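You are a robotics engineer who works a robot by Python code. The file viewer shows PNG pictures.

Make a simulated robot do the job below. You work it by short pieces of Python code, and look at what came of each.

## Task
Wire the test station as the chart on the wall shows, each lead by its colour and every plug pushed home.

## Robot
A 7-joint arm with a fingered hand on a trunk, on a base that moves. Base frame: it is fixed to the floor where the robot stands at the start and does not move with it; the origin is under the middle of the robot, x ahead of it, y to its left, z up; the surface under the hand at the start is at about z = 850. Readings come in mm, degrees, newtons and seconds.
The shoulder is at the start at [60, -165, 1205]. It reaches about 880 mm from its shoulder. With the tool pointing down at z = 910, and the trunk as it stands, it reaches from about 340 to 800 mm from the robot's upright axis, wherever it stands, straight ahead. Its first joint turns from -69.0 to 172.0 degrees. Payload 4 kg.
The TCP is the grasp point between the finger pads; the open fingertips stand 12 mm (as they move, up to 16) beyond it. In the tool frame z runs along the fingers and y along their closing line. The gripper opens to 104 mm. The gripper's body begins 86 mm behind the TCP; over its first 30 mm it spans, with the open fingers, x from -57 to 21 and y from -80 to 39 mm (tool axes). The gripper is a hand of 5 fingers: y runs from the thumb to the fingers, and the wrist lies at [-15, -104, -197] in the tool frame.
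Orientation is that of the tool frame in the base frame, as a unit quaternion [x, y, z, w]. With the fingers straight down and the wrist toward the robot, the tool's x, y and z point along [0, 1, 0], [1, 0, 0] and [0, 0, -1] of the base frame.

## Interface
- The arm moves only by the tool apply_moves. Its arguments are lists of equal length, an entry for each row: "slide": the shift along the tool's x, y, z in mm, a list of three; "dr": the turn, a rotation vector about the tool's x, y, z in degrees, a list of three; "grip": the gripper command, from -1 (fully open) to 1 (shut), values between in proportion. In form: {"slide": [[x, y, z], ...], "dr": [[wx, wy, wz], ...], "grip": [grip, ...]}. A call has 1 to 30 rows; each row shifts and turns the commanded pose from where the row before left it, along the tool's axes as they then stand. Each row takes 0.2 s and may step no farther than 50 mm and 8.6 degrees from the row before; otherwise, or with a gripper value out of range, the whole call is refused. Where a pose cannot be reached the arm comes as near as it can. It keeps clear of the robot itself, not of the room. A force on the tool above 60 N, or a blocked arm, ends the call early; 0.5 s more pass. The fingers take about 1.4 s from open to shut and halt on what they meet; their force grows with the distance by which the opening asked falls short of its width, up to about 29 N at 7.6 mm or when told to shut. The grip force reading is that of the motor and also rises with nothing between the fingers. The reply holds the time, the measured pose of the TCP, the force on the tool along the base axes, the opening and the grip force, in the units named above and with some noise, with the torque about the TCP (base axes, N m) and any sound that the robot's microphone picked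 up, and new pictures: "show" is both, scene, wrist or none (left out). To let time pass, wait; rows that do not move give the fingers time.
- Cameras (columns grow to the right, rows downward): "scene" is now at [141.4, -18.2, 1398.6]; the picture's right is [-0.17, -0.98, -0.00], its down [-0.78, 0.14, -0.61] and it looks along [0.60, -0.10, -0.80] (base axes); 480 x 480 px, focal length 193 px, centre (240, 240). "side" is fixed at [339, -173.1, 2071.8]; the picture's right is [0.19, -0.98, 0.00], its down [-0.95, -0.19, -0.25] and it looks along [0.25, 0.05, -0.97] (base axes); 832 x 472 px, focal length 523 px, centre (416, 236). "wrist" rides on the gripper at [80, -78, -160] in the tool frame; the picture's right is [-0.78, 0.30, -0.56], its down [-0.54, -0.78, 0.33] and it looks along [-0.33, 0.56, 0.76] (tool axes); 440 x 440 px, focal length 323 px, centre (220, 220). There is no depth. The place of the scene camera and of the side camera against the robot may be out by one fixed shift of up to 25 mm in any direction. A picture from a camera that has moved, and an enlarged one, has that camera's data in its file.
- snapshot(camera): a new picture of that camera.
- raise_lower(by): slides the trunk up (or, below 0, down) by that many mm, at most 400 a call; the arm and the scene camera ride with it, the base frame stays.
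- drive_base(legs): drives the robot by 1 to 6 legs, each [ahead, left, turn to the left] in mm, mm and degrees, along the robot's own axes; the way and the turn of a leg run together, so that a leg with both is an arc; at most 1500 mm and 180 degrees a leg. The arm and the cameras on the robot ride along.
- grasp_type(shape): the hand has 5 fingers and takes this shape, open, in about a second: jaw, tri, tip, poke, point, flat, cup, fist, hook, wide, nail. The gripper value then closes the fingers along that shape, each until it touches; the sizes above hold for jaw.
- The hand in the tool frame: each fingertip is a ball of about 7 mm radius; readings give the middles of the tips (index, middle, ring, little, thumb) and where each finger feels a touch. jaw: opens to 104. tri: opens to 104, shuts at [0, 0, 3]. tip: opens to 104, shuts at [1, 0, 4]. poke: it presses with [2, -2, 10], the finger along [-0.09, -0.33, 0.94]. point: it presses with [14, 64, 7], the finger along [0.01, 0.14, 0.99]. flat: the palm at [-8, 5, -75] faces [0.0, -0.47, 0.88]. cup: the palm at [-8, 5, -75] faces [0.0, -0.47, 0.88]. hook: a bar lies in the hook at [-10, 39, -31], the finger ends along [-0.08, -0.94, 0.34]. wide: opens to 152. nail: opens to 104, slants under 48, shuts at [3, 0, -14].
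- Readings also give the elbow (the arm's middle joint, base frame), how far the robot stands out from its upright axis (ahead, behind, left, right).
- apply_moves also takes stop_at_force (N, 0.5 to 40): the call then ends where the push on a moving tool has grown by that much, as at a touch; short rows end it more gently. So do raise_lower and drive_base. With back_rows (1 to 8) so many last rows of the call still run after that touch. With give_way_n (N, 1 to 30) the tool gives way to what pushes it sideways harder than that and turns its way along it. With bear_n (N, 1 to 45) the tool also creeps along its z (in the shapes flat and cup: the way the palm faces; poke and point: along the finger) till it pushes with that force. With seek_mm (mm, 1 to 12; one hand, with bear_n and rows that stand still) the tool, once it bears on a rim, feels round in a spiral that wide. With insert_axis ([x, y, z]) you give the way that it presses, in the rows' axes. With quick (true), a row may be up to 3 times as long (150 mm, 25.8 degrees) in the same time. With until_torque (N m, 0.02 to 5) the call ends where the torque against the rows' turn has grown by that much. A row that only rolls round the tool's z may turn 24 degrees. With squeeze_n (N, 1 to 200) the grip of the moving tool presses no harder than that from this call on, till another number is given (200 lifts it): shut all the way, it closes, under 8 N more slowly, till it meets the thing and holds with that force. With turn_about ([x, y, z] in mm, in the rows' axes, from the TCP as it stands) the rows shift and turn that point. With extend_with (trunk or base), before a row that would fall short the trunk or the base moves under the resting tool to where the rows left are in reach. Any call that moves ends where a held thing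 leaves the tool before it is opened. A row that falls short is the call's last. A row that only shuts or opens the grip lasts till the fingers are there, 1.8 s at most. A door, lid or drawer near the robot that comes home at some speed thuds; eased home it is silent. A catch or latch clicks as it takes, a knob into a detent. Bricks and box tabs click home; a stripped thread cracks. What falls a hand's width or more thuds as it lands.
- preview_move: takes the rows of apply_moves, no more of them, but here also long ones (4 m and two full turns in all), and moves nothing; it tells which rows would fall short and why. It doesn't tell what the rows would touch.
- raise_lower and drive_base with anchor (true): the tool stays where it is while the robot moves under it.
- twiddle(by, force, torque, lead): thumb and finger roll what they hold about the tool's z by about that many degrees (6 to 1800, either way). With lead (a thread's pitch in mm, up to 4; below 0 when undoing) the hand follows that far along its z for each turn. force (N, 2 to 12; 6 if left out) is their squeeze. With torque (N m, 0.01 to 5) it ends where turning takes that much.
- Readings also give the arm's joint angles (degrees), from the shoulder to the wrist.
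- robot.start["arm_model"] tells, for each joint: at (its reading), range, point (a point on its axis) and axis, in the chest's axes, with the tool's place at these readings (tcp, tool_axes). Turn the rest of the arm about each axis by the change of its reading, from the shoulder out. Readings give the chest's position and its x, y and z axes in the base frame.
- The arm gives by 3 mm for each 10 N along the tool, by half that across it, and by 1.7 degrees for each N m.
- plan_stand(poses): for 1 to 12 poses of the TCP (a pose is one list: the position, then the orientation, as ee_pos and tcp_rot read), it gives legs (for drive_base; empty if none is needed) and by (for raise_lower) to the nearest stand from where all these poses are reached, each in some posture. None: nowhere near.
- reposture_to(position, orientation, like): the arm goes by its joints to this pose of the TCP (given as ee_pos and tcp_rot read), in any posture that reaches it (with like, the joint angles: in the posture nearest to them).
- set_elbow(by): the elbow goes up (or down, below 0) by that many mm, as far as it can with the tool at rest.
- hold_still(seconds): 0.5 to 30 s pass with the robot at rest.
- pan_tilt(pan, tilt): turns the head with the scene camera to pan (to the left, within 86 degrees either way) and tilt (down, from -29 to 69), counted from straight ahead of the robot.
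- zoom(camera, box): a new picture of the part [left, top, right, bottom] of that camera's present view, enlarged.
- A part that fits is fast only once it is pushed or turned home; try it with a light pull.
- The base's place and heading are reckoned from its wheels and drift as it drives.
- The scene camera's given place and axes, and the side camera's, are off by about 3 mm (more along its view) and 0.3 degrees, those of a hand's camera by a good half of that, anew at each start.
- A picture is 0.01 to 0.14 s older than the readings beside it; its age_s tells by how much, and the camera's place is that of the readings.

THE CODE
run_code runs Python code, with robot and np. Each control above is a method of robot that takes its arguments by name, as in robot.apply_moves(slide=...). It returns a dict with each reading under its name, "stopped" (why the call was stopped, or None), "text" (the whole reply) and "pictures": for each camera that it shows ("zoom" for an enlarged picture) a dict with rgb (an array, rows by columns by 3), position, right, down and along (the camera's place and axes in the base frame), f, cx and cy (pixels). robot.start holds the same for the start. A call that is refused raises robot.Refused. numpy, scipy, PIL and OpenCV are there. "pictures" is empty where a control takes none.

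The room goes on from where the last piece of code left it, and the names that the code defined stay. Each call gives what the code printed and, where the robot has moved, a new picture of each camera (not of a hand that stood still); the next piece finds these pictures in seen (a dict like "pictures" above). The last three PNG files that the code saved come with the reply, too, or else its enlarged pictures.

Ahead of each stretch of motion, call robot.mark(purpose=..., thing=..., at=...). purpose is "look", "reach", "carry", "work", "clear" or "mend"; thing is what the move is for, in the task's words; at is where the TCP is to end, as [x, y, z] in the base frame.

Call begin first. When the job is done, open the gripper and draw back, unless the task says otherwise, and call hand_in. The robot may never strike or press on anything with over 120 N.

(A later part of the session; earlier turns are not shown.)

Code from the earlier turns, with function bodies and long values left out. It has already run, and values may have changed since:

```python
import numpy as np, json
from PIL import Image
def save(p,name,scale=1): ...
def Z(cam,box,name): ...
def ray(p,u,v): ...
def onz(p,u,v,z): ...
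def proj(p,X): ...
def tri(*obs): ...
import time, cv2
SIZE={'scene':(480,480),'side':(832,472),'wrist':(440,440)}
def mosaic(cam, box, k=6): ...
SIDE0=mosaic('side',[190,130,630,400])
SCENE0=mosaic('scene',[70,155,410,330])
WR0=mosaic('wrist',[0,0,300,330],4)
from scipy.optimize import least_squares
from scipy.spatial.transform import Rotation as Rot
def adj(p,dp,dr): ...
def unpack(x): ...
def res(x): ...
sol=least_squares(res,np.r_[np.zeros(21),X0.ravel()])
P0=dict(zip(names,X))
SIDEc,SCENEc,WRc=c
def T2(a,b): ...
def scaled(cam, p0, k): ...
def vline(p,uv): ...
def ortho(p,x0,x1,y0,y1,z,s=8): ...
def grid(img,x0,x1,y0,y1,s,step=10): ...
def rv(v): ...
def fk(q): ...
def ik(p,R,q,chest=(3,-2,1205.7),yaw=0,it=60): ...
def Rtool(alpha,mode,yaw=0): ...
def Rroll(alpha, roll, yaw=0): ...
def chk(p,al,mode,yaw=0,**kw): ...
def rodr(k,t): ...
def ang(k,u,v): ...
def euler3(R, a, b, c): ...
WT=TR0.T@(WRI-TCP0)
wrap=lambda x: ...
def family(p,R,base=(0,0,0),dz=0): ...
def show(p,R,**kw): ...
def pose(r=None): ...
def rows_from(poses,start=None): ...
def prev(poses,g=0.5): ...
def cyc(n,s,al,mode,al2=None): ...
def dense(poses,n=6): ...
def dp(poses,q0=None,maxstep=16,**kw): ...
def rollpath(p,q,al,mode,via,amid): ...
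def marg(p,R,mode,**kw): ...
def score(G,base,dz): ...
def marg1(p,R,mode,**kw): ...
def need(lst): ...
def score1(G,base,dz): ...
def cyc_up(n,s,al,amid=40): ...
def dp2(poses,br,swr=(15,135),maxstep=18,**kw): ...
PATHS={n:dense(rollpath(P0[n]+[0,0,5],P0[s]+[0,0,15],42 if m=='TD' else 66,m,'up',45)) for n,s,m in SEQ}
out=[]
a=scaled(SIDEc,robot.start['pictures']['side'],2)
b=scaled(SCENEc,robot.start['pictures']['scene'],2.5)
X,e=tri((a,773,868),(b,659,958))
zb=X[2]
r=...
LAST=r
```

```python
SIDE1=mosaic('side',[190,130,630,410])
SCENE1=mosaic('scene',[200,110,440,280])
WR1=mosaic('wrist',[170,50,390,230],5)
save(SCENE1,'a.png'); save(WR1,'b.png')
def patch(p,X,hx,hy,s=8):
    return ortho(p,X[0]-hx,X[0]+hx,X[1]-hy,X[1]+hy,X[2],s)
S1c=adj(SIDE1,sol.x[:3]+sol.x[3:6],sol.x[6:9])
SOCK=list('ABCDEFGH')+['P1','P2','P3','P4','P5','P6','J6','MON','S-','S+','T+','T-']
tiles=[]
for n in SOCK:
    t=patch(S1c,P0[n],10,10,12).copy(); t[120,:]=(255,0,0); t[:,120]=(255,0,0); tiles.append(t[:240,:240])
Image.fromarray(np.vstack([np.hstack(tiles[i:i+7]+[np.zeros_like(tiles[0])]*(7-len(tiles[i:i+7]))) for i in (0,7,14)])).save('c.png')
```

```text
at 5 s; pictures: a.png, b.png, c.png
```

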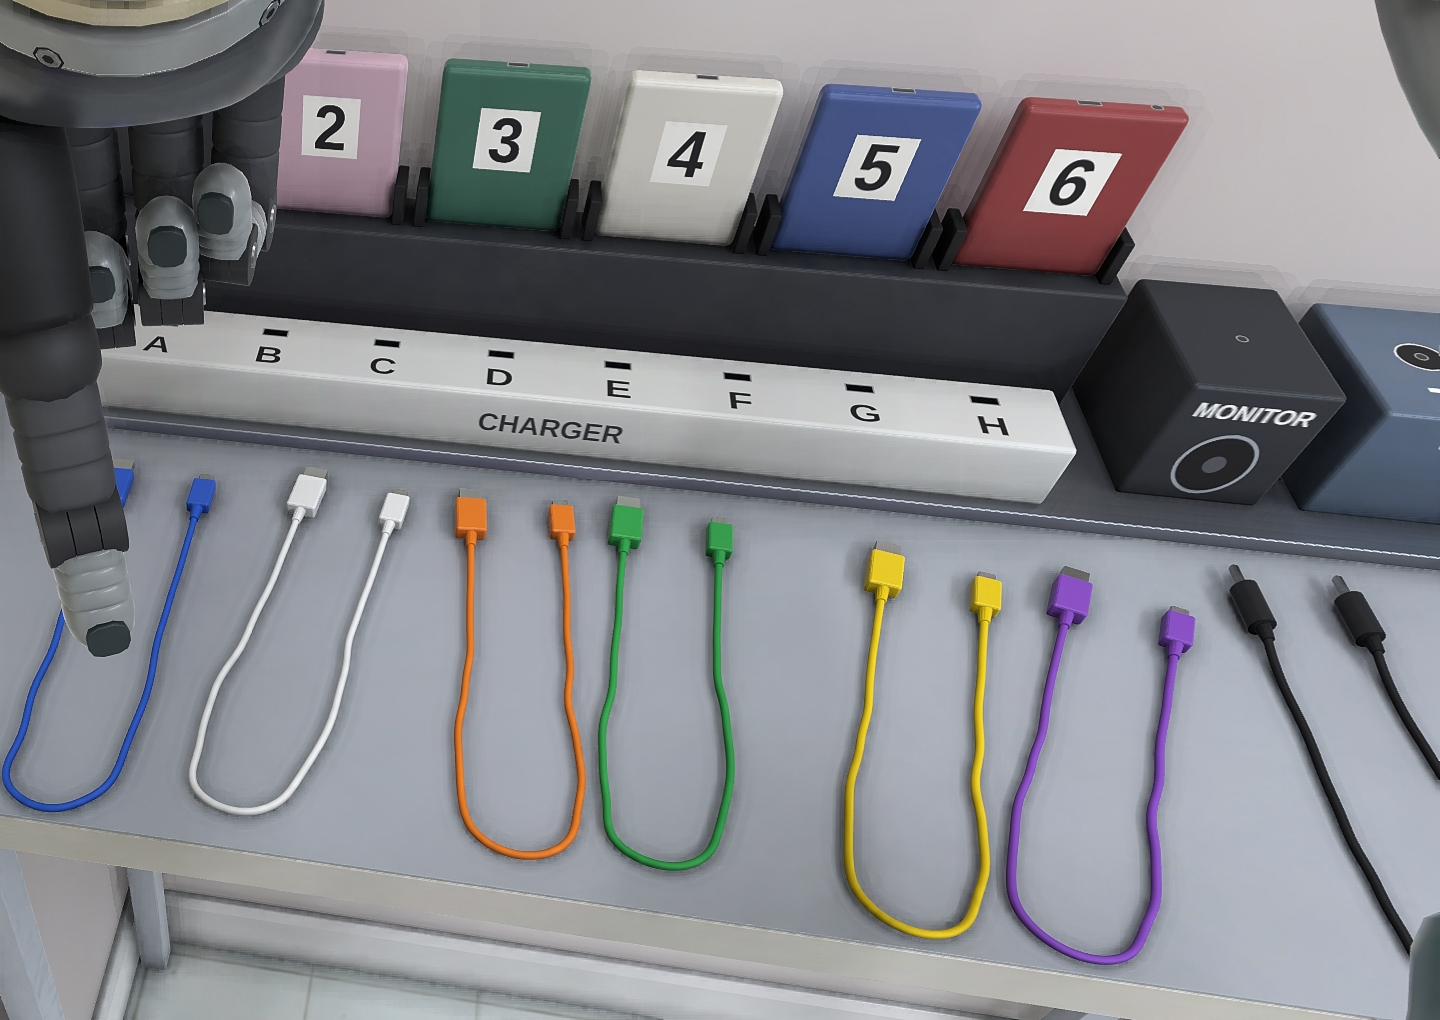

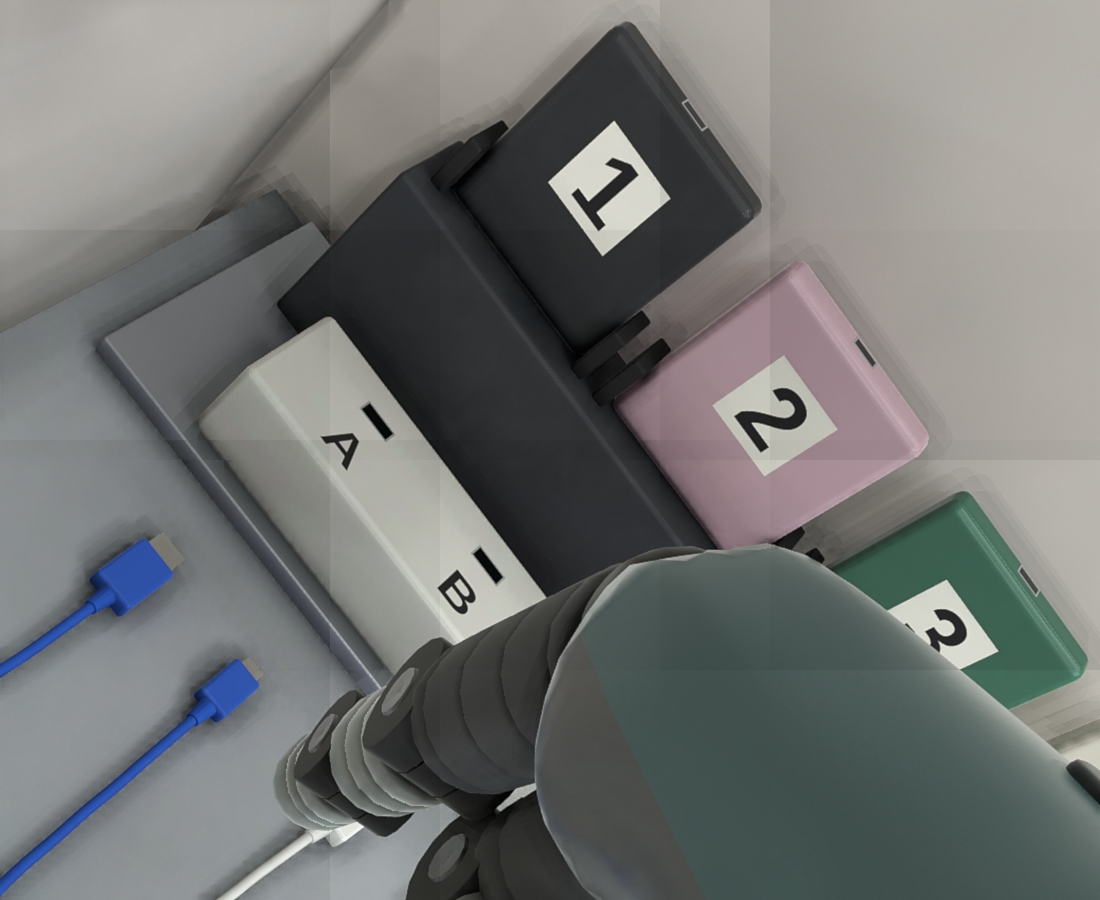

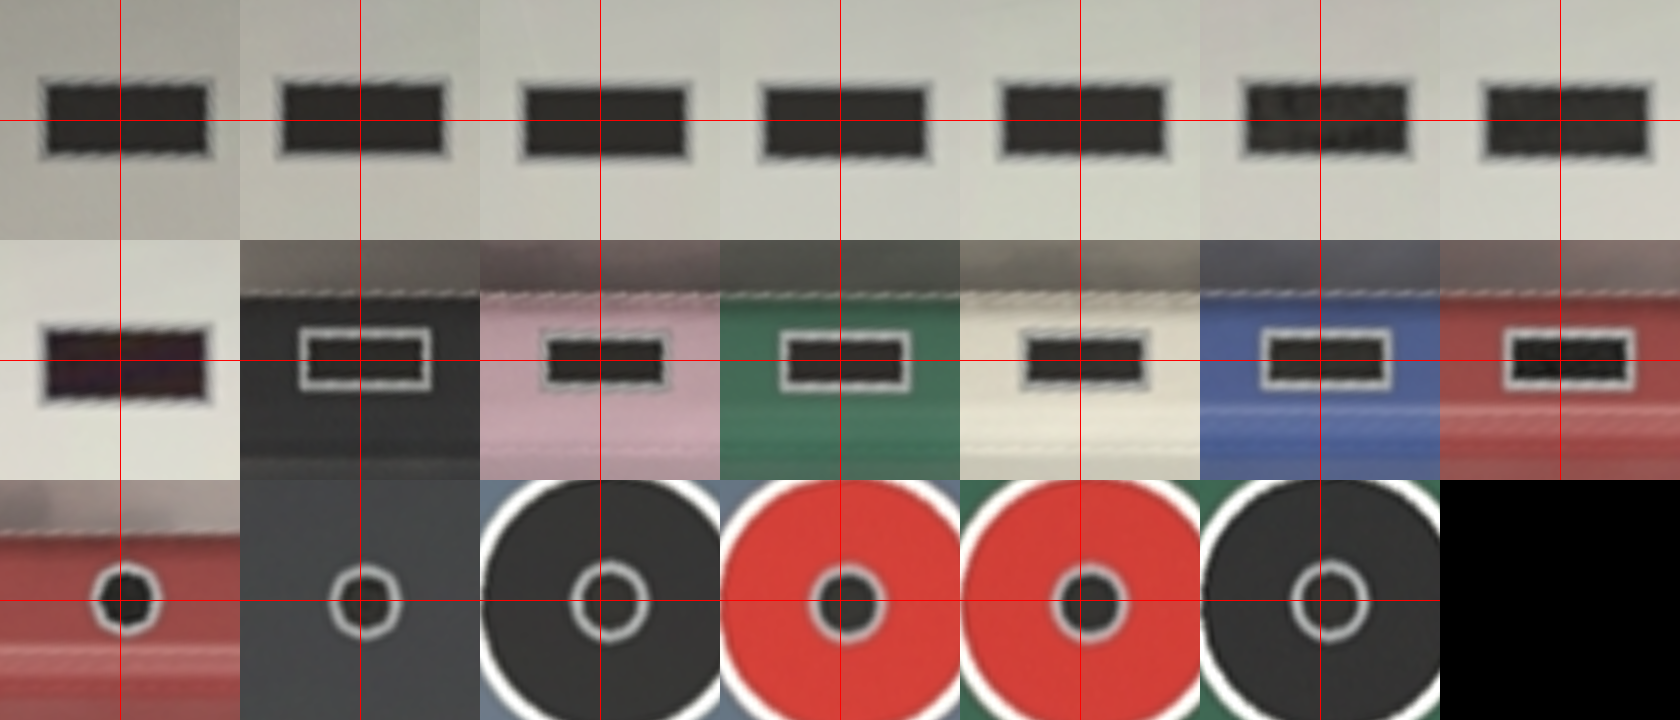

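```python
for i in range(3): print(robot.snapshot(camera='wrist')['pictures']['wrist']['position'],end=' ')
print(SIDE1['position'],SIDE1['along'],SIDE0['along'])
def gray(a): return cv2.cvtColor(np.ascontiguousarray(a),cv2.COLOR_RGB2GRAY).astype(np.float32)
def peak(m):
    i,j=np.unravel_index(m.argmax(),m.shape); di=dj=0
    if 0<i<m.shape[0]-1: di=0.5*(m[i-1,j]-m[i+1,j])/(m[i-1,j]-2*m[i,j]+m[i+1,j])
    if 0<j<m.shape[1]-1: dj=0.5*(m[i,j-1]-m[i,j+1])/(m[i,j-1]-2*m[i,j]+m[i,j+1])
    return i+di,j+dj,m[i,j]
HS_={n:((5,9) if len(n)==1 else (3.5,7.5) if n[0]=='P' else (4,4) if n in('J6','MON') else (13,13)) for n in SOCK}
TPL={}
for n in SOCK:   # centre each socket by its symmetry, keep the template
    X=P0[n].copy(); hx,hy=HS_[n]
    t=gray(patch(S1c,X,hx,hy))[::-1,::-1]; big=gray(patch(S1c,X,hx+3,hy+3))
    i,j,s=peak(cv2.matchTemplate(big,t.copy(),cv2.TM_CCOEFF_NORMED))
    X[0]-=(i-24-1)/16; X[1]-=(j-24-1)/16
    TPL[n]=(gray(patch(S1c,X,hx,hy)),proj(S1c,X))
def match(pc,n,X,rng=10):
    hx,hy=HS_[n]; H,W=pc['rgb'].shape[:2]
    if (np.array(X)-pc['position'])@pc['along']<50: return None,0
    uv=proj(pc,X)
    if not(10<uv[0]<W-10 and 10<uv[1]<H-10): return None,0
    big=gray(patch(pc,X,hx+rng,hy+rng))
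    i,j,s=peak(cv2.matchTemplate(big,TPL[n][0],cv2.TM_CCOEFF_NORMED))
    Y=np.array(X)-[i/8-rng,j/8-rng,0]
    return proj(pc,Y),s
VIEWS=[]
def addview(p,cam,stand,pc=None,rng=10,thr=0.72,Xs=None):
    Xs=Xs or P0; obs={}
    for n in SOCK:
        uv,s=match(pc or p,n,Xs[n],rng)
        if uv is not None and s>thr: obs[n]=uv
    q={k_:v for k_,v in p.items() if k_!='rgb'}
    VIEWS.append(dict(p=q,cam=cam,stand=stand,obs=obs)); return list(obs)
VIEWS.append(dict(p={k_:v for k_,v in SIDE1.items() if k_!='rgb'},cam='side',stand=0,obs={n:TPL[n][1] for n in SOCK}))
print(addview(SCENE0,'scene',0,SCENEc)); print(addview(WR0,'wrist',0,WRc))
print(addview(SCENE1,'scene',1,adj(SCENE1,sol.x[:3]+sol.x[9:12],sol.x[12:15]),rng=18)); print(addview(WR1,'wrist',1,rng=18))
STAND={0:np.array([0,0.]),1:np.array([-61,124.])}
def camfix(p,dp_,dr_):
    A=np.c_[p['right'],p['down'],p['along']]; return adj(p,A@dp_,A@dr_)
def odo(p,o,c):
    q=adj(p,np.zeros(3),[0,0,o[2]]); c3=np.r_[c,0]
    q['position']=rv([0,0,np.radians(o[2])])@(np.array(p['position'])-c3)+c3+[o[0],o[1],0]; return q
def socks(g):
    # g: yaw, charger xyz, pitch, phone xyz, pitch, P6 y, J6 y, MON xyz, S xyz, T xyz
    X={}
    for i,n in enumerate('ABCDEFGH'): X[n]=g[1:4]-[0,g[4]*i,0]
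    for i in range(5): X[f'P{i+1}']=g[5:8]-[0,g[8]*i,0]
    X['P6']=np.array([g[5],g[9],g[7]]); X['J6']=np.array([g[5],g[10],g[7]]); X['MON']=g[11:14]
    X['S-']=g[14:17]; X['S+']=g[14:17]-[0,g[20],0]; X['T+']=g[17:20]; X['T-']=g[17:20]-[0,g[20],0]
    R=rv([0,0,np.radians(g[0])]); c=np.array([680,0,0.])
    return {n:R@(v-c)+c for n,v in X.items()}
G0=np.r_[0,P0['A'],63,P0['P1'],92,-122,-152,P0['MON'],P0['S-'],P0['T+'],52]
EXTRA=[]
def bundle(cur,verbose=True):
    global CAL,W
    ns=len(STAND); nv=len(VIEWS)
    def un(x):
        d=dict(g=x[:21],sh=x[21:24],side=x[24:30],scene=x[30:36],wrist=x[36:42]); k_=42
        d['odo']=x[k_:k_+3*ns].reshape(-1,3); k_+=3*ns
        d['sx']=x[k_:k_+2*ns].reshape(-1,2); k_+=2*ns
        d['v']=x[k_:].reshape(-1,6); return d
    def res(x):
        d=un(x); X=socks(d['g'])
        sig=np.array([[1e-3]*3 if s==cur else [6,6,0.8] for s in range(ns)])
        r=[d['sh']/15,d['side']/[3,3,5,.3,.3,.3],d['scene']/[3,3,5,.3,.3,.3],d['wrist']/[1.5,1.5,2.5,.18,.18,.18],(d['odo']/sig).ravel(),(d['sx'][1:]/3).ravel(),d['sx'][0]/.01,(d['v']/[.3,.3,.3,.08,.08,.08]).ravel()]
        for v,e in zip(VIEWS,d['v']):
            c=fixcam(v['p'],v['cam'],v['stand'],d); c=camfix(c,e[:3],e[3:])
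            if v['obs']: r.append(((proj(c,np.array([X[n] for n in v['obs']]))-np.array(list(v['obs'].values())))/0.6).ravel())
        for f in EXTRA: r.append(np.atleast_1d(f(d,X)))
        return np.concatenate(r)
    x0=np.r_[G0,-3,9,-11,np.zeros(18+5*ns+6*nv)]
    s=least_squares(res,x0,loss='soft_l1',f_scale=2.5,x_scale='jac'); CAL=un(s.x); W=socks(CAL['g'])
    if verbose:
        sd=un(np.sqrt(np.diag(np.linalg.inv(s.jac.T@s.jac))))
        print('cost',round(s.cost,1),len(s.fun)); print('g',CAL['g']); print('sd',sd['g'])
        for k_ in ('sh','side','scene','wrist','odo','sx'): print(k_,CAL[k_].ravel())
        for v,e in zip(VIEWS,CAL['v']):
            c=camfix(fixcam(v['p'],v['cam'],v['stand']),e[:3],e[3:])
            print(v['cam'],{n:round(float(np.linalg.norm(proj(c,W[n])-uv)),1) for n,uv in v['obs'].items() if np.linalg.norm(proj(c,W[n])-uv)>1.2},e)
def fixcam(p,cam,stand,d=None):
    d=d or CAL; c=camfix(p,d[cam][:3],d[cam][3:])
    if cam!='wrist': c['position']=c['position']+d['sh']
    if cam=='scene': c['position']=c['position']+np.r_[d['sx'][stand],0]
    st=0 if cam=='side' else stand
    return odo(c,d['odo'][st],STAND[st])
bundle(1)
```

```text
[ 198.4  300.3 1242.9] [ 198.4  300.3 1242.9] [ 198.4  300.3 1242.9] [ 339.  -173.1 2071.8] [ 0.25  0.05 -0.97] [ 0.25  0.05 -0.97]
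['A', 'B', 'C', 'D', 'E', 'G', 'H', 'P1', 'P2', 'P3', 'P4', 'P5', 'P6', 'J6', 'MON', 'S-', 'S+', 'T+', 'T-']
['B', 'C', 'D', 'E', 'F', 'G', 'H', 'P2', 'P3', 'P4', 'P5', 'P6']
['B', 'C', 'D', 'E', 'F', 'G', 'H', 'P2', 'P4', 'MON']
['A', 'B', 'P1', 'P2', 'P3']
cost 2.9 193
g [   0.04  661.    321.    890.64   63.15  723.06  331.04 1011.95   92.22 -122.1  -152.17  688.   -235.41  921.77  694.96 -324.73  916.65  694.98 -465.13
  886.52   52.12]
sd [0.19 3.28 2.19 3.37 0.33 3.41 2.19 2.93 0.48 2.97 3.08 3.38 3.4  3.29 3.42 3.77 3.36 3.47 4.41 3.52 0.34]
sh [-2.54  8.52 -9.79]
side [ 2.14 -0.06 -0.07  0.12  0.02 -0.07]
scene [-2.59  0.95 -0.52 -0.18 -0.26  0.24]
wrist [ 0.16  0.06 -0.09  0.02  0.09 -0.05]
odo [-0.38  0.27  0.06  0.   -0.   -0.  ]
sx [ 0.    0.   -0.67  0.24]
side {} [ 0.02 -0.   -0.    0.01  0.   -0.01]
scene {} [-0.02 -0.01 -0.02  0.01 -0.01  0.02]
wrist {} [-0.03  0.02  0.04 -0.02 -0.01 -0.02]
scene {} [-0.    0.02  0.02 -0.03 -0.01 -0.  ]
wrist {} [ 0.04 -0.02 -0.04  0.02  0.03  0.01]
at 5 s; pictures: none, as the robot has not moved
```

```python
from scipy.interpolate import CubicSpline, PchipInterpolator
CUR=1; ZT=849.5
def gw(w): return float(np.clip(1-2*w/104,-1,1))
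GRIP=-1.0; LOG=[]
def brief(r):
    print('t',r['clock'],'p',r['ee_pos'],'F',r['ft_force'],'T',r['ft_torque'],'w',r['gripper_width'],'ff',r['finger_force'],'q',np.round(r['joint angles']).astype(int).tolist(),'el',np.round(r['elbow']).astype(int).tolist())
    known=('clock','ee_pos','tcp_rot','ft_force','ft_torque','gripper_width','finger_force','shape','joint angles','elbow','trunk travel','robot x','stands out','chest','head pan','fingertips:')
    for l in r['text'].split('\n'):
        if not l.startswith(known): print('   >',l)
    print('   tips',r['fingertips'][0],r['fingertips'][4])
def smooth(way,start=None,vmax=34,wmax=8.0,ease=2):
    # flowing path through waypoints -> list of poses, one a row
    P=[start or pose()]+[(np.array(p,float),R) for p,R in way]
    d=[max(np.linalg.norm(b[0]-a[0])/vmax,np.degrees(np.linalg.norm(Rot.from_matrix(a[1].T@b[1]).as_rotvec()))/wmax,0.3) for a,b in zip(P[:-1],P[1:])]
    t=np.r_[0,np.cumsum(d)]; Q=np.array([Rot.from_matrix(R).as_quat() for p,R in P])
    for i in range(1,len(Q)):
        if Q[i]@Q[i-1]<0: Q[i]=-Q[i]
    fp=PchipInterpolator(t,np.array([p for p,R in P])); fq=CubicSpline(t,Q,bc_type='natural')
    u=np.linspace(0,t[-1],600); pp=fp(u); RR=Rot.from_quat(fq(u))
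    ds=np.maximum(np.linalg.norm(np.diff(pp,axis=0),axis=1)/vmax,np.degrees((RR[:-1].inv()*RR[1:]).magnitude())/wmax)+1e-9
    s=np.r_[0,np.cumsum(ds)]; n=max(2,int(np.ceil(s[-1]+ease)))
    v=np.minimum(1,np.minimum(np.arange(n)+1,n-np.arange(n))/(ease+1)); ss=np.cumsum(v)/v.sum()*s[-1]
    uu=np.interp(ss,s,u)
    return [(fp(x),Rot.from_quat(fq(x)).as_matrix()) for x in uu]
def run(poses,grip=None,start=None,quiet=False,**kw):
    global LAST,GRIP
    S,D=rows_from(poses,start); n=len(S)
    G=[GRIP]*n if grip is None else ([float(grip)]*n if np.isscalar(grip) else [float(g) for g in grip])
    k_=int(np.ceil(n/30)); cuts=np.linspace(0,n,k_+1).astype(int)
    for a_,b_ in zip(cuts[:-1],cuts[1:]):
        r=robot.apply_moves(slide=S[a_:b_],dr=D[a_:b_],grip=G[a_:b_],**kw); LAST=r; GRIP=G[b_-1]; LOG.append(r)
        if r['stopped']: break
    if not quiet:
        brief(r); p,R=pose(); print('   err',p-poses[-1][0],np.degrees(Rot.from_matrix(R@poses[-1][1].T).as_rotvec()))
    return r
def pv(poses,g=0.5):
    idx=np.unique(np.linspace(0,len(poses)-1,min(30,len(poses))).round().astype(int))
    return prev([poses[i] for i in idx],g)['text'].split('\n')[0]
# plug frame: origin at body's middle, x to the tip, y across, z thickness
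DIM={'A':dict(L=26,W=16,T=8,l=9,w=12,t=4.5),'C':dict(L=22,W=12,T=7,l=6,w=7.6,t=2.5),'B':dict(L=28,W=10.5,T=10.5,l=15.5,w=4,t=4),'J':dict(L=24.5,W=8.7,T=8.7,l=13.5,w=3.5,t=3.5)}
def kind(n): return n[-1] if n[-1] in 'AC' else 'J' if n.startswith('pink') else 'B'
def parts(kd):
    d=DIM[kd]
    if kd in 'AC': sec=np.array([[1,1],[1,-1],[-1,-1],[-1,1]])/2
    else: a_=np.linspace(0,2*np.pi,17)[:-1]; sec=np.c_[np.cos(a_),np.sin(a_)]/2
    f=lambda x0,x1,w,t:[np.c_[np.full(len(sec),x),sec*[w,t]] for x in (x0,x1)]
    return [f(-d['L']/2,d['L']/2,d['W'],d['T']),f(d['L']/2,d['L']/2+d['l'],d['w'],d['t'])]
def crop(pc,X,half,out=600):
    # virtual camera looking at X, half = half width in mm there
    o=np.array(pc['position']); al=np.array(X)-o; dist=np.linalg.norm(al); al/=dist
    rt=np.array(pc['right']); rt=rt-(rt@al)*al; rt/=np.linalg.norm(rt); dn=np.cross(al,rt)
    q=dict(position=o,along=al,right=rt,down=dn,f=out/2*dist/half,cx=out/2,cy=out/2)
    u=(np.arange(out)+0.5-out/2)/q['f']; G=o+100*(al+u[None,:,None]*rt+u[:,None,None]*dn)
    uv=proj(pc,G).astype(np.float32)-0.5
    q['rgb']=cv2.remap(np.ascontiguousarray(pc['rgb']),uv[...,0],uv[...,1],cv2.INTER_CUBIC); return q
def line(img,q,A,col,closed=False):
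    uv=proj(q,np.array(A))-0.5; cv2.polylines(img,[np.round(uv*16).astype(np.int32)],closed,col,1,cv2.LINE_AA,4)
def drawplug(img,q,kd,p,R,col=(255,0,0)):
    for a_,b_ in parts(kd):
        A=a_@R.T+p;B=b_@R.T+p; line(img,q,A,col,True); line(img,q,B,col,True)
        if kd in 'AC':
            for u,v in zip(A,B): line(img,q,[u,v],col)
        else:
            h=cv2.convexHull((proj(q,np.vstack([A,B]))-0.5).astype(np.float32)); cv2.polylines(img,[np.round(h*16).astype(np.int32)],True,col,1,cv2.LINE_AA,4)
def Rz(a): return rv([0,0,np.radians(a)])
from scipy.ndimage import map_coordinates, gaussian_filter
def edges(q,kd,p,R,which=(0,1)):
    # silhouette sample points (plug frame) with outward picture normals
    out=[]; hulls=[]
    for a_,b_ in parts(kd):
        V=np.vstack([a_,b_]); uv=proj(q,V@R.T+p); h=cv2.convexHull(uv.astype(np.float32),returnPoints=False).ravel(); hulls.append((V,uv,h))
    for k_ in which:
        V,uv,h=hulls[k_]; c=uv.mean(0); Vo,uvo,ho=hulls[1-k_]
        for i,j in zip(h,np.roll(h,-1)):
            Lm=np.linalg.norm(V[i]-V[j]); e=uv[j]-uv[i]
            if np.linalg.norm(e)<2: continue
            nrm=np.array([e[1],-e[0]])/np.linalg.norm(e); nrm*=np.sign(nrm@(uv[i]-c))
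            for f in (np.arange(1.2,Lm-1.1,0.8)/Lm if Lm>2.6 else [0.5]):
                X=V[i]+(V[j]-V[i])*f; w=uv[i]+e*f
                if k_==1 and cv2.pointPolygonTest(uvo[ho].astype(np.float32),(float(w[0]),float(w[1])),True)>-3: continue
                if k_==0 and X[0]<-DIM[kd]['L']/2+0.01 and abs(X[1])<3.5: continue
                out.append((X,nrm,k_))
    return out
def fitplug(cams,kd,mk,x0,sig,rngs=(2.5,1.2,0.6),which=(0,1),masks=None):
    x=np.array(x0,float); p,R=mk(x); Qs=[crop(c,p+R[:,0]*4,32,640) for c in cams]
    Is=[gaussian_filter(q['rgb'].astype(np.float32),(1.5,1.5,0)) for q in Qs]
    for rg in rngs:
        p,R=mk(x); M=[]
        for qi,(q,I) in enumerate(zip(Qs,Is)):
            E=edges(q,kd,p,R,which); X=np.array([e[0] for e in E]); N=np.array([e[1] for e in E]); uv=proj(q,X@R.T+p)
            ts=np.arange(-rg*10-1,rg*10+1.01,0.5); pts=uv[:,None]+ts[None,:,None]*N[:,None]-0.5
            C=np.stack([map_coordinates(I[...,c],[pts[...,1],pts[...,0]],order=1) for c in range(3)],-1)
            g=np.linalg.norm(C[:,4:]-C[:,:-4],axis=-1)*np.exp(-0.5*(ts[2:-2]/(rg*12))**2); k_=g.argmax(1); gm=g.max(1)
            ok=(gm>4)&(k_>0)&(k_<g.shape[1]-1)
            if masks: ok&=masks(q,uv,X@R.T+p)
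            M.append((q,X[ok],N[ok],(uv+ts[2:-2][k_][:,None]*N)[ok]))
        def res(y):
            p,R=mk(y); return np.concatenate([((proj(q,X@R.T+p)-T)*N).sum(1)/2.0 for q,X,N,T in M]+[(y-np.array(x0))/sig])
        s=least_squares(res,x,loss='cauchy'); x=s.x
    return x,float(np.mean(np.abs(s.fun)<1.2)),Qs
def lying(kd): return lambda x:(np.array([x[0],x[1],ZT+DIM[kd]['T']/2]),Rz(x[2]))
SIDEk=fixcam(SIDE1,'side',1); SCk=fixcam(SCENE1,'scene',1); SC0k=fixcam(SCENE0,'scene',0)
YAW0=dict(blueA=-3,blueC=-3,whiteA=-10,whiteC=-10,orangeA=3,orangeC=3,greenA=-3,greenC=-3,yellowA=-11,yellowC=-11,purpleA=-18,purpleC=-18,black1=0,black2=0,pink1=-2,pink2=-2,red1=-2,red2=-2)
PL={};tiles=[]
for n in YAW0:
    kd=kind(n); x,fr,Qs=fitplug([SIDEk],kd,lying(kd),[P0[n][0]+0.5,P0[n][1],YAW0[n]],np.array([5,5,10]))
    PL[n]=x; print(n,x,round(fr,2))
    if n in('whiteA','whiteC','orangeA','greenC'):
        for c in (SIDEk,SCk):
            q=crop(c,lying(kd)(x)[0]+[4,0,0],25,400); im=q['rgb'].copy(); drawplug(im,q,kd,*lying(kd)(x)); tiles.append(im)
Image.fromarray(np.vstack([np.hstack(tiles[0::2]),np.hstack(tiles[1::2])])).save('a.png')
```

```text
blueA [560.8  328.48   1.48] 0.78
blueC [562.67 281.32  -0.12] 0.58
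whiteA [571.8  224.09  -6.02] 0.59
whiteC [567.63 176.68  -6.93] 0.77
orangeA [568.49 135.8    7.12] 0.6
orangeC [573.82  88.09   5.24] 0.84
greenA [575.81  54.9   -2.25] 0.57
greenC [573.58   6.85  -4.07] 0.83
yellowA [561.88 -73.4  -11.29] 0.62
yellowC [ 553.63 -120.93  -11.38] 0.84
purpleA [ 558.01 -161.96  -16.54] 0.61
purpleC [ 543.98 -207.63  -17.8 ] 0.67
black1 [ 566.31 -246.85    0.17] 0.89
black2 [ 566.48 -294.97    0.12] 0.88
pink1 [ 571.53 -363.5    -2.15] 0.85
pink2 [ 569.53 -411.46   -2.21] 0.88
red1 [ 559.69 -487.39   -2.21] 0.89
red2 [ 557.84 -535.48   -2.22] 0.88
at 5 s; pictures: a.png
```

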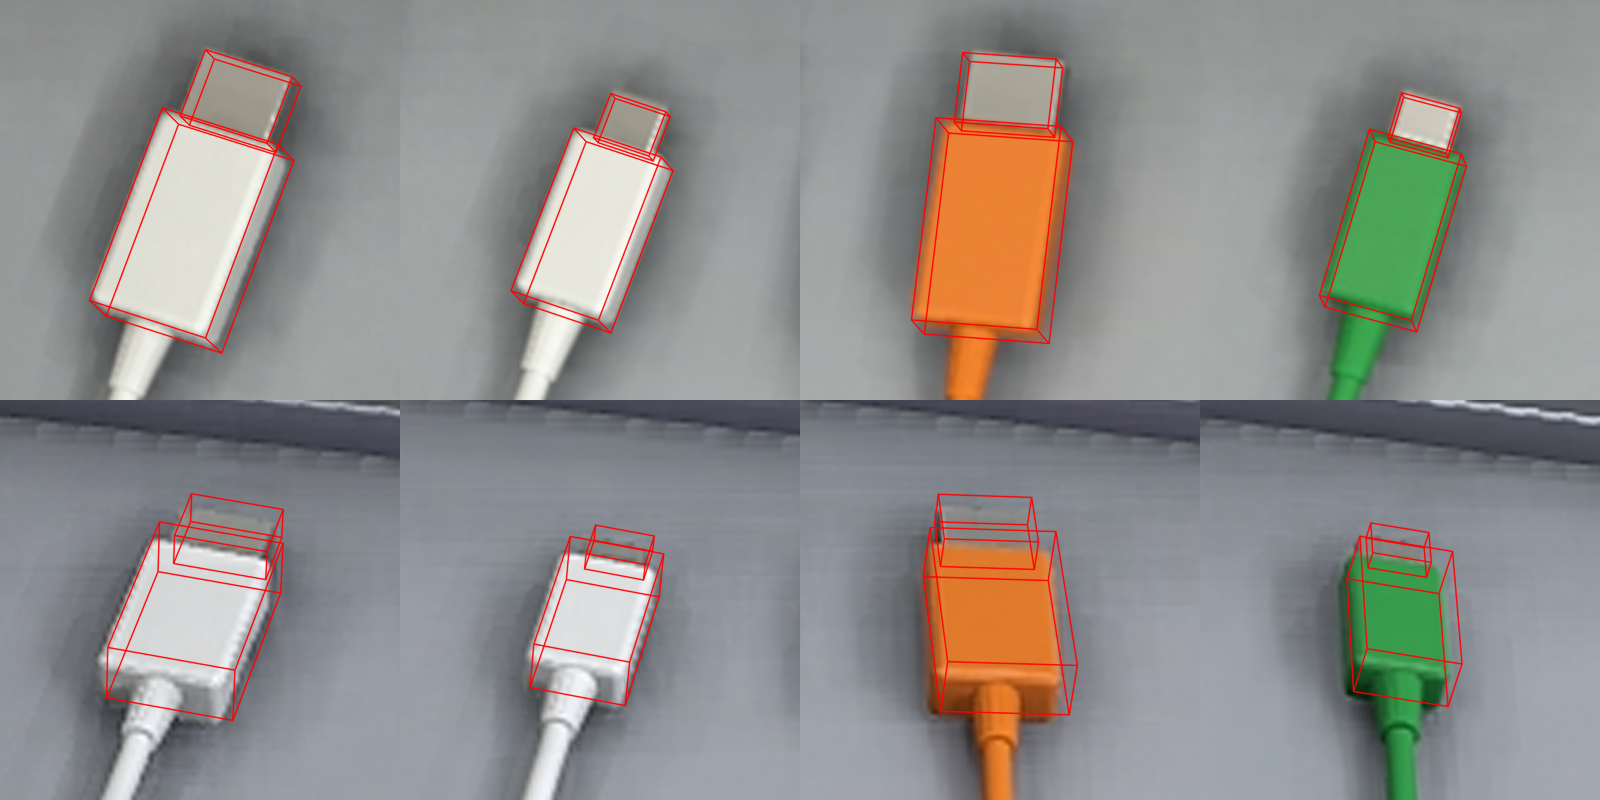

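```python
ZT=848.6
PIN=np.array([0.7,-0.5,3.3])
def tcp_for(pin,R): return np.array(pin,float)-R@PIN
def roll_way(p0,al,mode,yaw,p1,al2,yaw2=0,amid=45,n=6,lift=0):
    sg=-90 if mode=='TD' else 90; L=[]
    for f in np.linspace(0,1,n+1)[1:]:
        s=np.sin(np.pi*f)
        L.append((np.array(p0)*(1-f)+np.array(p1)*f+np.array(lift)*s,Rroll(al+(al2-al)*f+(amid-(al+al2)/2)*s,sg+2*sg*f,yaw*(1-f)+yaw2*f)))
    return L
x=PL['whiteA']; al=64; yaw=-6.4
Rg=Rtool(al,'HS',yaw); pg=tcp_for([x[0],x[1],ZT+6.6],Rg)
p0,R0=pose(); w=Rot.from_matrix(R0.T@Rg).as_rotvec()
way=[(p0+[120,-55,-40],R0@rv(w*0.45)),(pg+[-25,-8,85],R0@rv(w*0.92)),(pg+[0,0,35],Rg)]
path=smooth(way); print(len(path))
Ri=Rtool(90-al,'TD'); pi_=tcp_for(W['A']+[0,0,13],Ri)
rest=[(pg,Rg),(pg+[0,0,60],Rg)]+roll_way(pg+[0,0,60],al,'HS',yaw,pi_+[-20,0,50],90-al,lift=[-20,-40,10])+[(pi_,Ri)]
print(prev(path[::2]+[path[-1]]+rest)['text'])
b,pth=dp2(dense(path+rest),0,base=(-61,124,20.3),dz=-130); print(b); print(pth[::5].round().astype(int))
print('max wrist y',max((p+R@WT)[1] for p,R in dense(path+rest)),'cam',max((p+R@[80,-78,-160])[1] for p,R in dense(path+rest)))
```

```text
18
every row is in reach
fingertips at the last pose, as now bent (base frame): [[658.0, 379.0, 903.0], [618.0, 318.0, 934.0], [618.0, 313.0, 951.0], [617.0, 312.0, 965.0], [658.0, 261.0, 904.0]]
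7.4176630116904505
[[ 144   34 -102  127  -80   81  -87  276 -112 1313]
 [ 145   35 -108  128  -86   87  -71  277 -121 1308]
 [ 142   34 -113  126  -91   93  -54  290 -108 1301]
 [ 141   27 -121  119  -91   93  -38  294  -71 1310]
 [ 137   19 -128  109  -87   93  -24  304  -22 1307]
 [ 127   14 -130   94  -85   96  -11  332   22 1270]
 [ 113    9 -130   76  -85   98   -1  363   64 1200]
 [ 112    8 -130   74  -85   98   -1  364   68 1194]
 [ 115   10 -129   70  -74   98   16  359   59 1210]
 [ 110   18 -113   70  -79   99   42  378   14 1180]
 [ 104   27  -98   76  -85   92   67  386  -32 1148]
 [  93   33  -81   84  -99   82   91  389  -68 1096]
 [  80   35  -67   91 -116   72  111  384  -82 1036]
 [  75   37  -67   96 -135   56  137  378  -90 1011]
 [  71   35  -73   92 -155   43  161  375  -84  990]]
max wrist y 338.7640353122619 cam 301.14007798540524
at 5 s; pictures: scene, wrist, side
```

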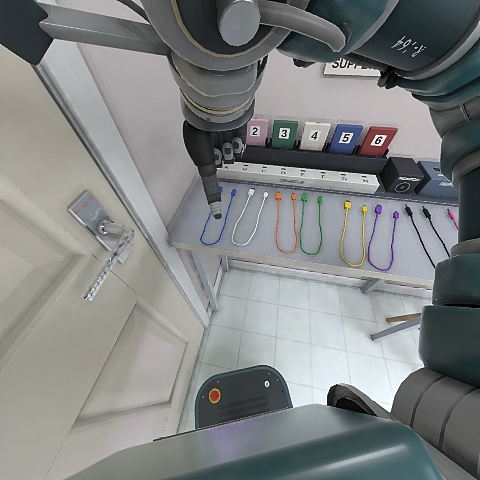

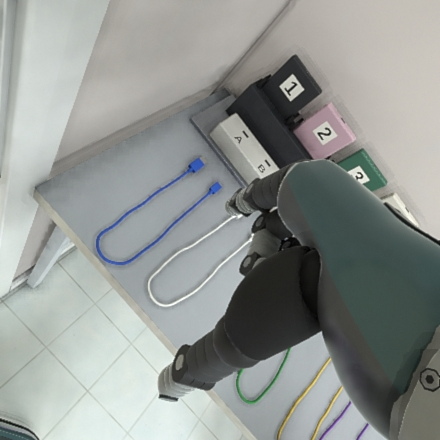

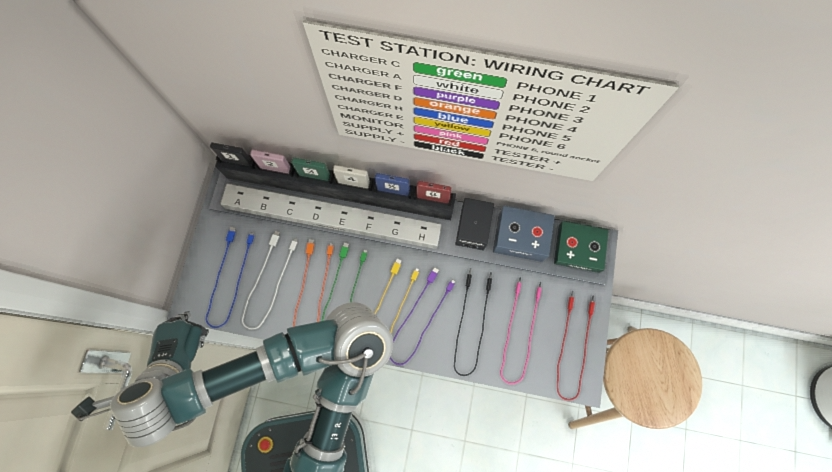

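```python
way[-1]=(pg+[0,0,28],Rg); path=smooth(way); n=len(path)
robot.mark(purpose='reach',thing='white lead, large plug',at=pg.round().tolist())
r=run(path,grip=np.interp(np.arange(n),[0,n-4],[-1,gw(26)]))
def zoomat(cam,X,k=6):
    s=robot.snapshot(camera=cam)['pictures'][cam]; u,v=proj(fixcam(s,cam,CUR),X); Wd,H=SIZE[cam]; tw,th=Wd/k,H/k
    l=float(np.clip(u-tw/2,0,Wd-tw)); t=float(np.clip(v-th/2,0,H-th))
    return robot.zoom(camera=cam,box=[l,t,l+tw,t+th])['pictures']['zoom']
def circ(img,q,X,rad,col):
    uv=proj(q,X)-0.5; rr=q['f']*rad/np.linalg.norm(np.array(X)-q['position']); cv2.circle(img,tuple(np.round(uv*16).astype(int).tolist()),int(rr*16),col,1,cv2.LINE_AA,4)
def drawtips(img,q,col=(0,255,255),idx=(0,4)):
    p,R=pose()
    for i in idx: circ(img,q,p+R@np.array(LAST['fingertips'][i]),6.6,col)
WR2=mosaic('wrist',[60,20,360,320],4)
q=fixcam(WR2,'wrist',1); im=q['rgb'].copy(); drawtips(im,q); drawplug(im,q,'A',*lying('A')(PL['whiteA'])); Image.fromarray(im).save('a.png')
p,R=pose()
q=fixcam(zoomat('scene',p+[0,0,15],6),'scene',1); q=crop(q,p+[0,0,15],110,900); im=q['rgb'].copy(); drawtips(im,q,idx=range(5)); Image.fromarray(im).save('b.png')
q=fixcam(zoomat('side',p,6),'side',1); im=q['rgb'].copy(); drawtips(im,q,idx=range(5)); Image.fromarray(im).save('c.png')
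```

```text
t 9.6 p [569.5, 223.4, 885.9] F [-0.5, 1.0, -1.0] T [-0.02, 0.04, 0.01] w 25.8 ff 0.1 q [108, 11, -124, 74, -91, 103, 1] el [374, 59, 1171]
   > joints allow a turn about the tool's z of: [180.0, -160.0]
   tips [0.1, 20.2, 3.5] [-0.2, -19.0, 2.7]
   err [-0.18 -0.42  0.04] [-0.13 -0.17 -0.22]
at 10 s; pictures: scene, wrist, side, a.png, b.png, c.png
```

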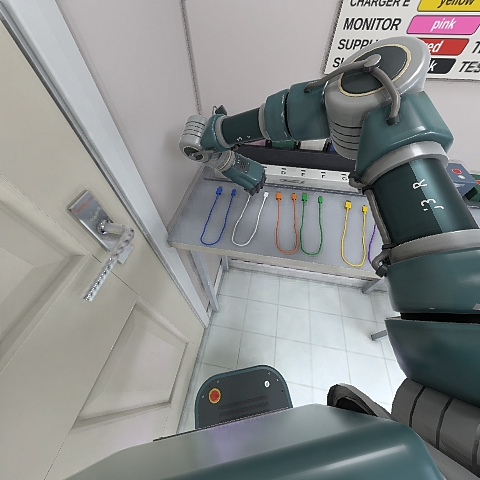

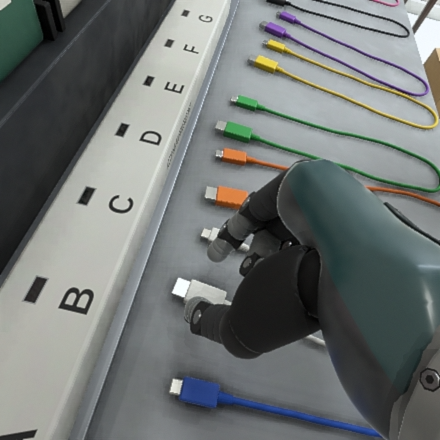

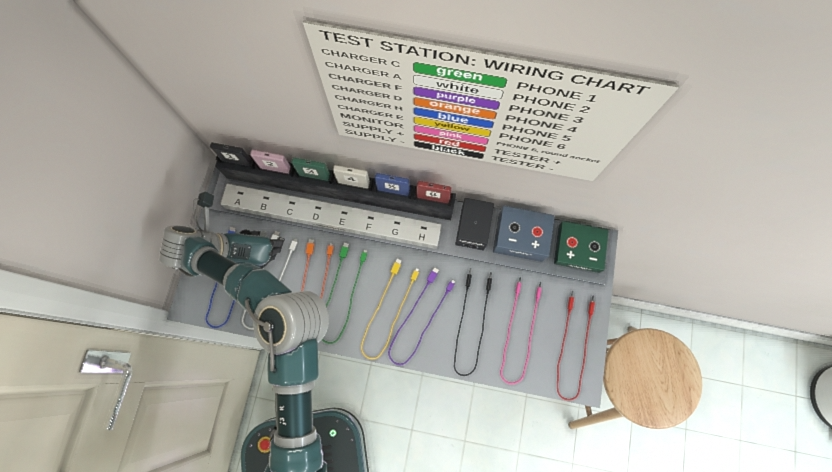

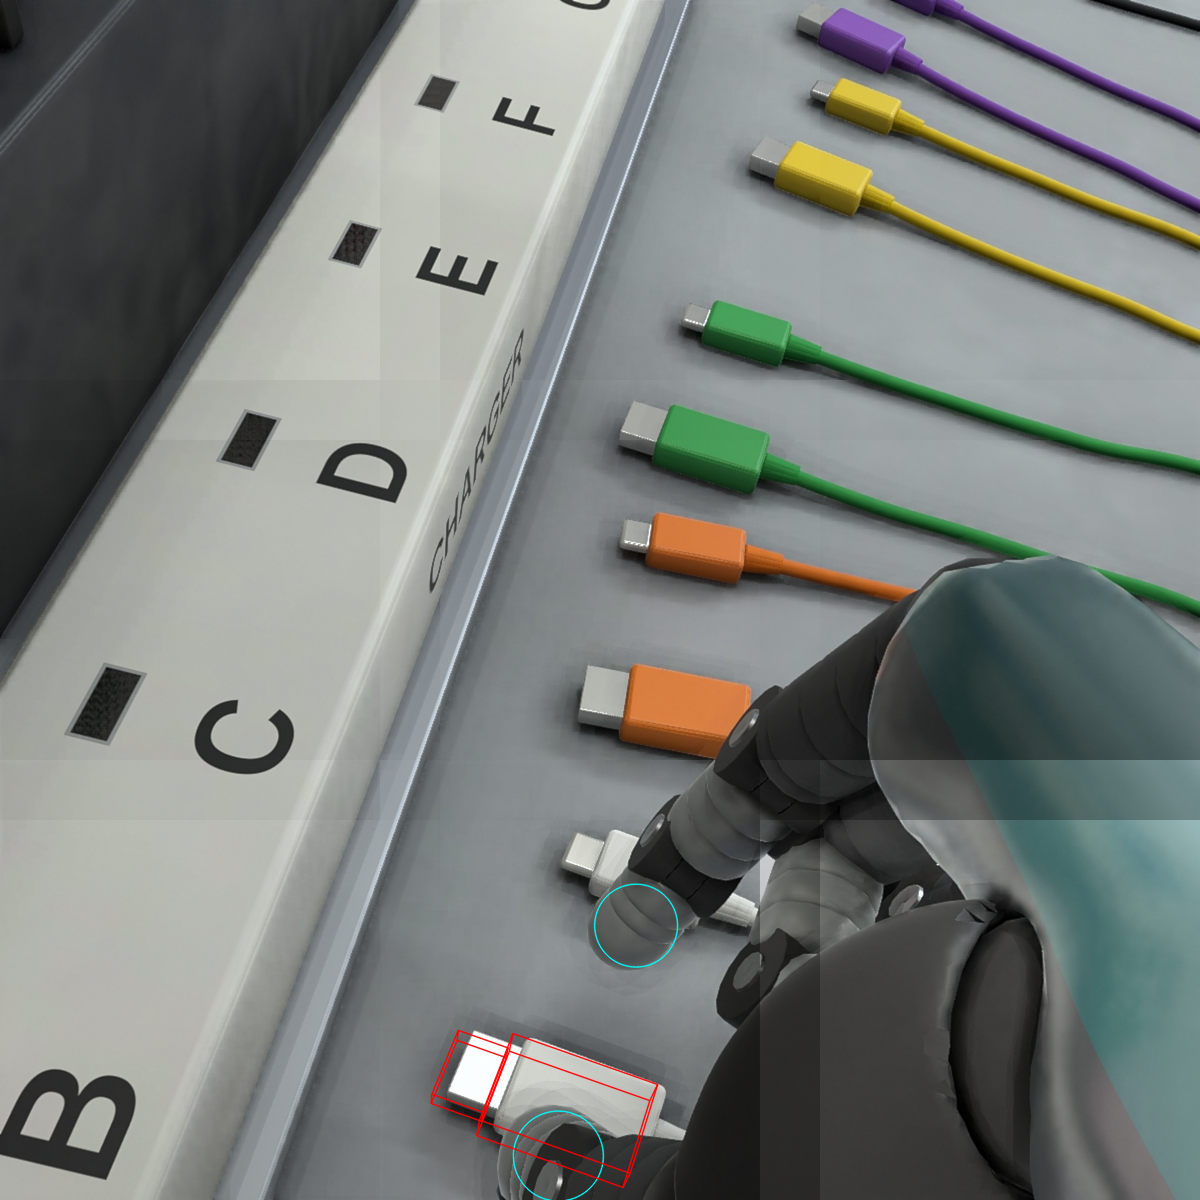

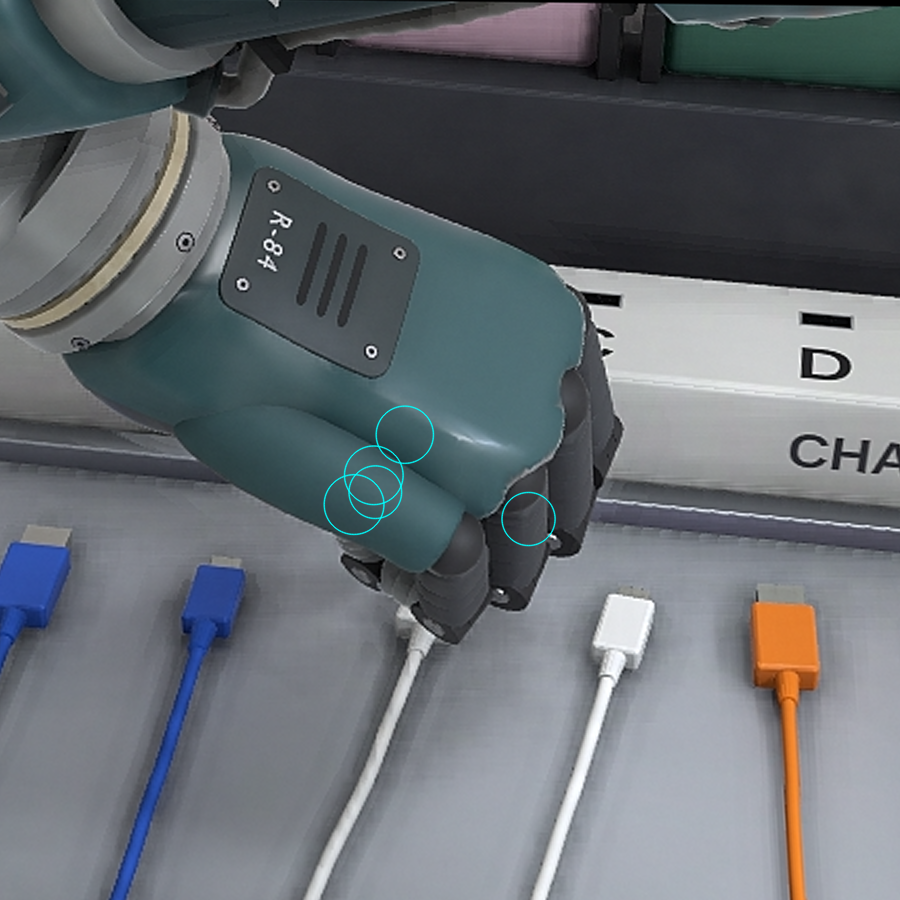

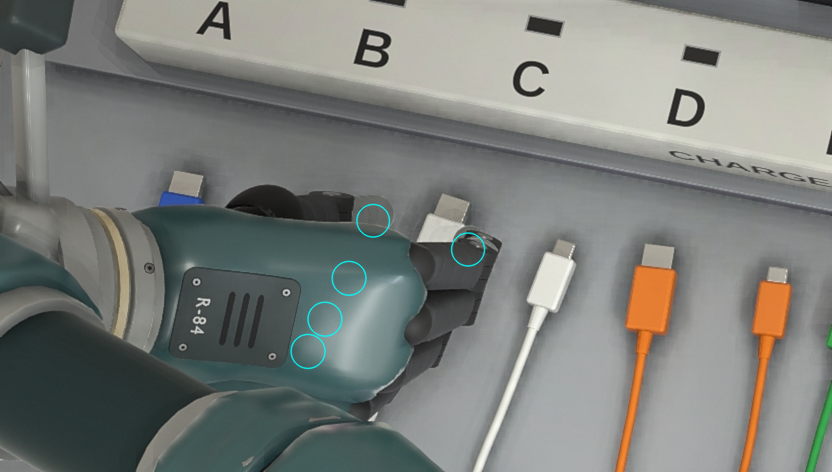

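```python
p,R=pose()
def ontool(q,u,v,x):
    o,d=ray(q,u,v); o=R.T@(o-p); d=R.T@d; return o+d*(x-o[0])/d[0]
for nm,uv,x in [('little PIP',(432,628),-50),('ring PIP',(500,597),-35),('mid PIP',(556,541),-18),('little DIP',(362,574),-47),('little low',(452,643),-48),('ring low',(515,611),-33)]:
    q=crop(fixcam(zoomat('scene',p+[0,0,15],6),'scene',1),p+[0,0,15],110,900)
    X=ontool(q,*uv,x); print(nm,X,'height over pinch',(R@(X-PIN))[2].round(1))
q=fixcam(WR2,'wrist',1)
for nm,uv,x in [('mid DIP',(750,968),-2),('mid PIP',(905,897),-4)]:
    X=ontool(q,*uv,x); print(nm,X,(R@(X-PIN))[2].round(1))
print(LAST['fingertips'])
print(addview(WR2,'wrist',1,q,Xs=W))
WR2b=mosaic('wrist',[0,250,73,323],6); print(addview(WR2b,'wrist',1,fixcam(WR2b,'wrist',1),Xs=W))
# same pose: merge into one view
v=VIEWS.pop(); 
for n,uv in v['obs'].items():
    a_,b_=v['p'],VIEWS[-1]['p']; VIEWS[-1]['obs'][n]=(uv-[a_['cx'],a_['cy']])/a_['f']*b_['f']+[b_['cx'],b_['cy']]
bundle(1)
```

```text
little PIP [-50.    11.13 -34.84] height over pinch 11.9
ring PIP [-35.    22.84 -24.96] height over pinch 9.6
mid PIP [-18.    32.38 -24.21] height over pinch 16.5
little DIP [-47.    -4.21 -50.57] height over pinch 27.3
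little low [-48.    14.37 -23.75] height over pinch 2.8
ring low [-33.    25.28 -14.2 ] height over pinch 0.9
mid DIP [ -2.     4.57 -29.17] 28.0
mid PIP [ -4.    8.7 -55. ] 50.3
[[0.1, 20.2, 3.5], [-9.0, -4.1, -47.2], [-24.5, -6.7, -54.9], [-36.0, -7.5, -62.0], [-0.2, -19.0, 2.7]]
['C', 'D', 'E', 'F']
['B']
cost 4.3 209
g [  -0.04  658.02  320.18  891.16   63.15  720.15  330.24 1012.45   92.23 -122.92 -153.    685.05 -236.23  922.28  692.   -325.56  917.16  692.   -465.96
  887.03   52.13]
sd [0.15 0.9  0.94 2.31 0.13 0.97 0.95 2.32 0.19 1.09 1.12 0.96 1.22 2.34 0.99 1.36 2.4  1.02 1.62 2.45 0.23]
sh [-4.75  8.96 -9.29]
side [ 2.14 -0.08 -0.29  0.09  0.02 -0.04]
scene [-2.65  1.23 -0.88 -0.19 -0.23  0.28]
wrist [-0.39  1.54 -2.12  0.    0.07 -0.04]
odo [-0.66 -0.2   0.01  0.    0.    0.  ]
sx [ 0.    0.   -0.8  -0.36]
side {} [ 0.02 -0.   -0.    0.01  0.   -0.  ]
scene {} [-0.03 -0.01 -0.02  0.01 -0.01  0.  ]
wrist {} [-0.04  0.04  0.06 -0.04 -0.   -0.02]
scene {} [ 0.    0.02  0.02 -0.02 -0.    0.02]
wrist {} [ 0.05  0.01 -0.05  0.01  0.03  0.03]
wrist {} [-0.02  0.01 -0.04  0.03 -0.01 -0.02]
at 10 s; pictures: 157_zoom.png, 159_zoom.png, 161_zoom.png
```

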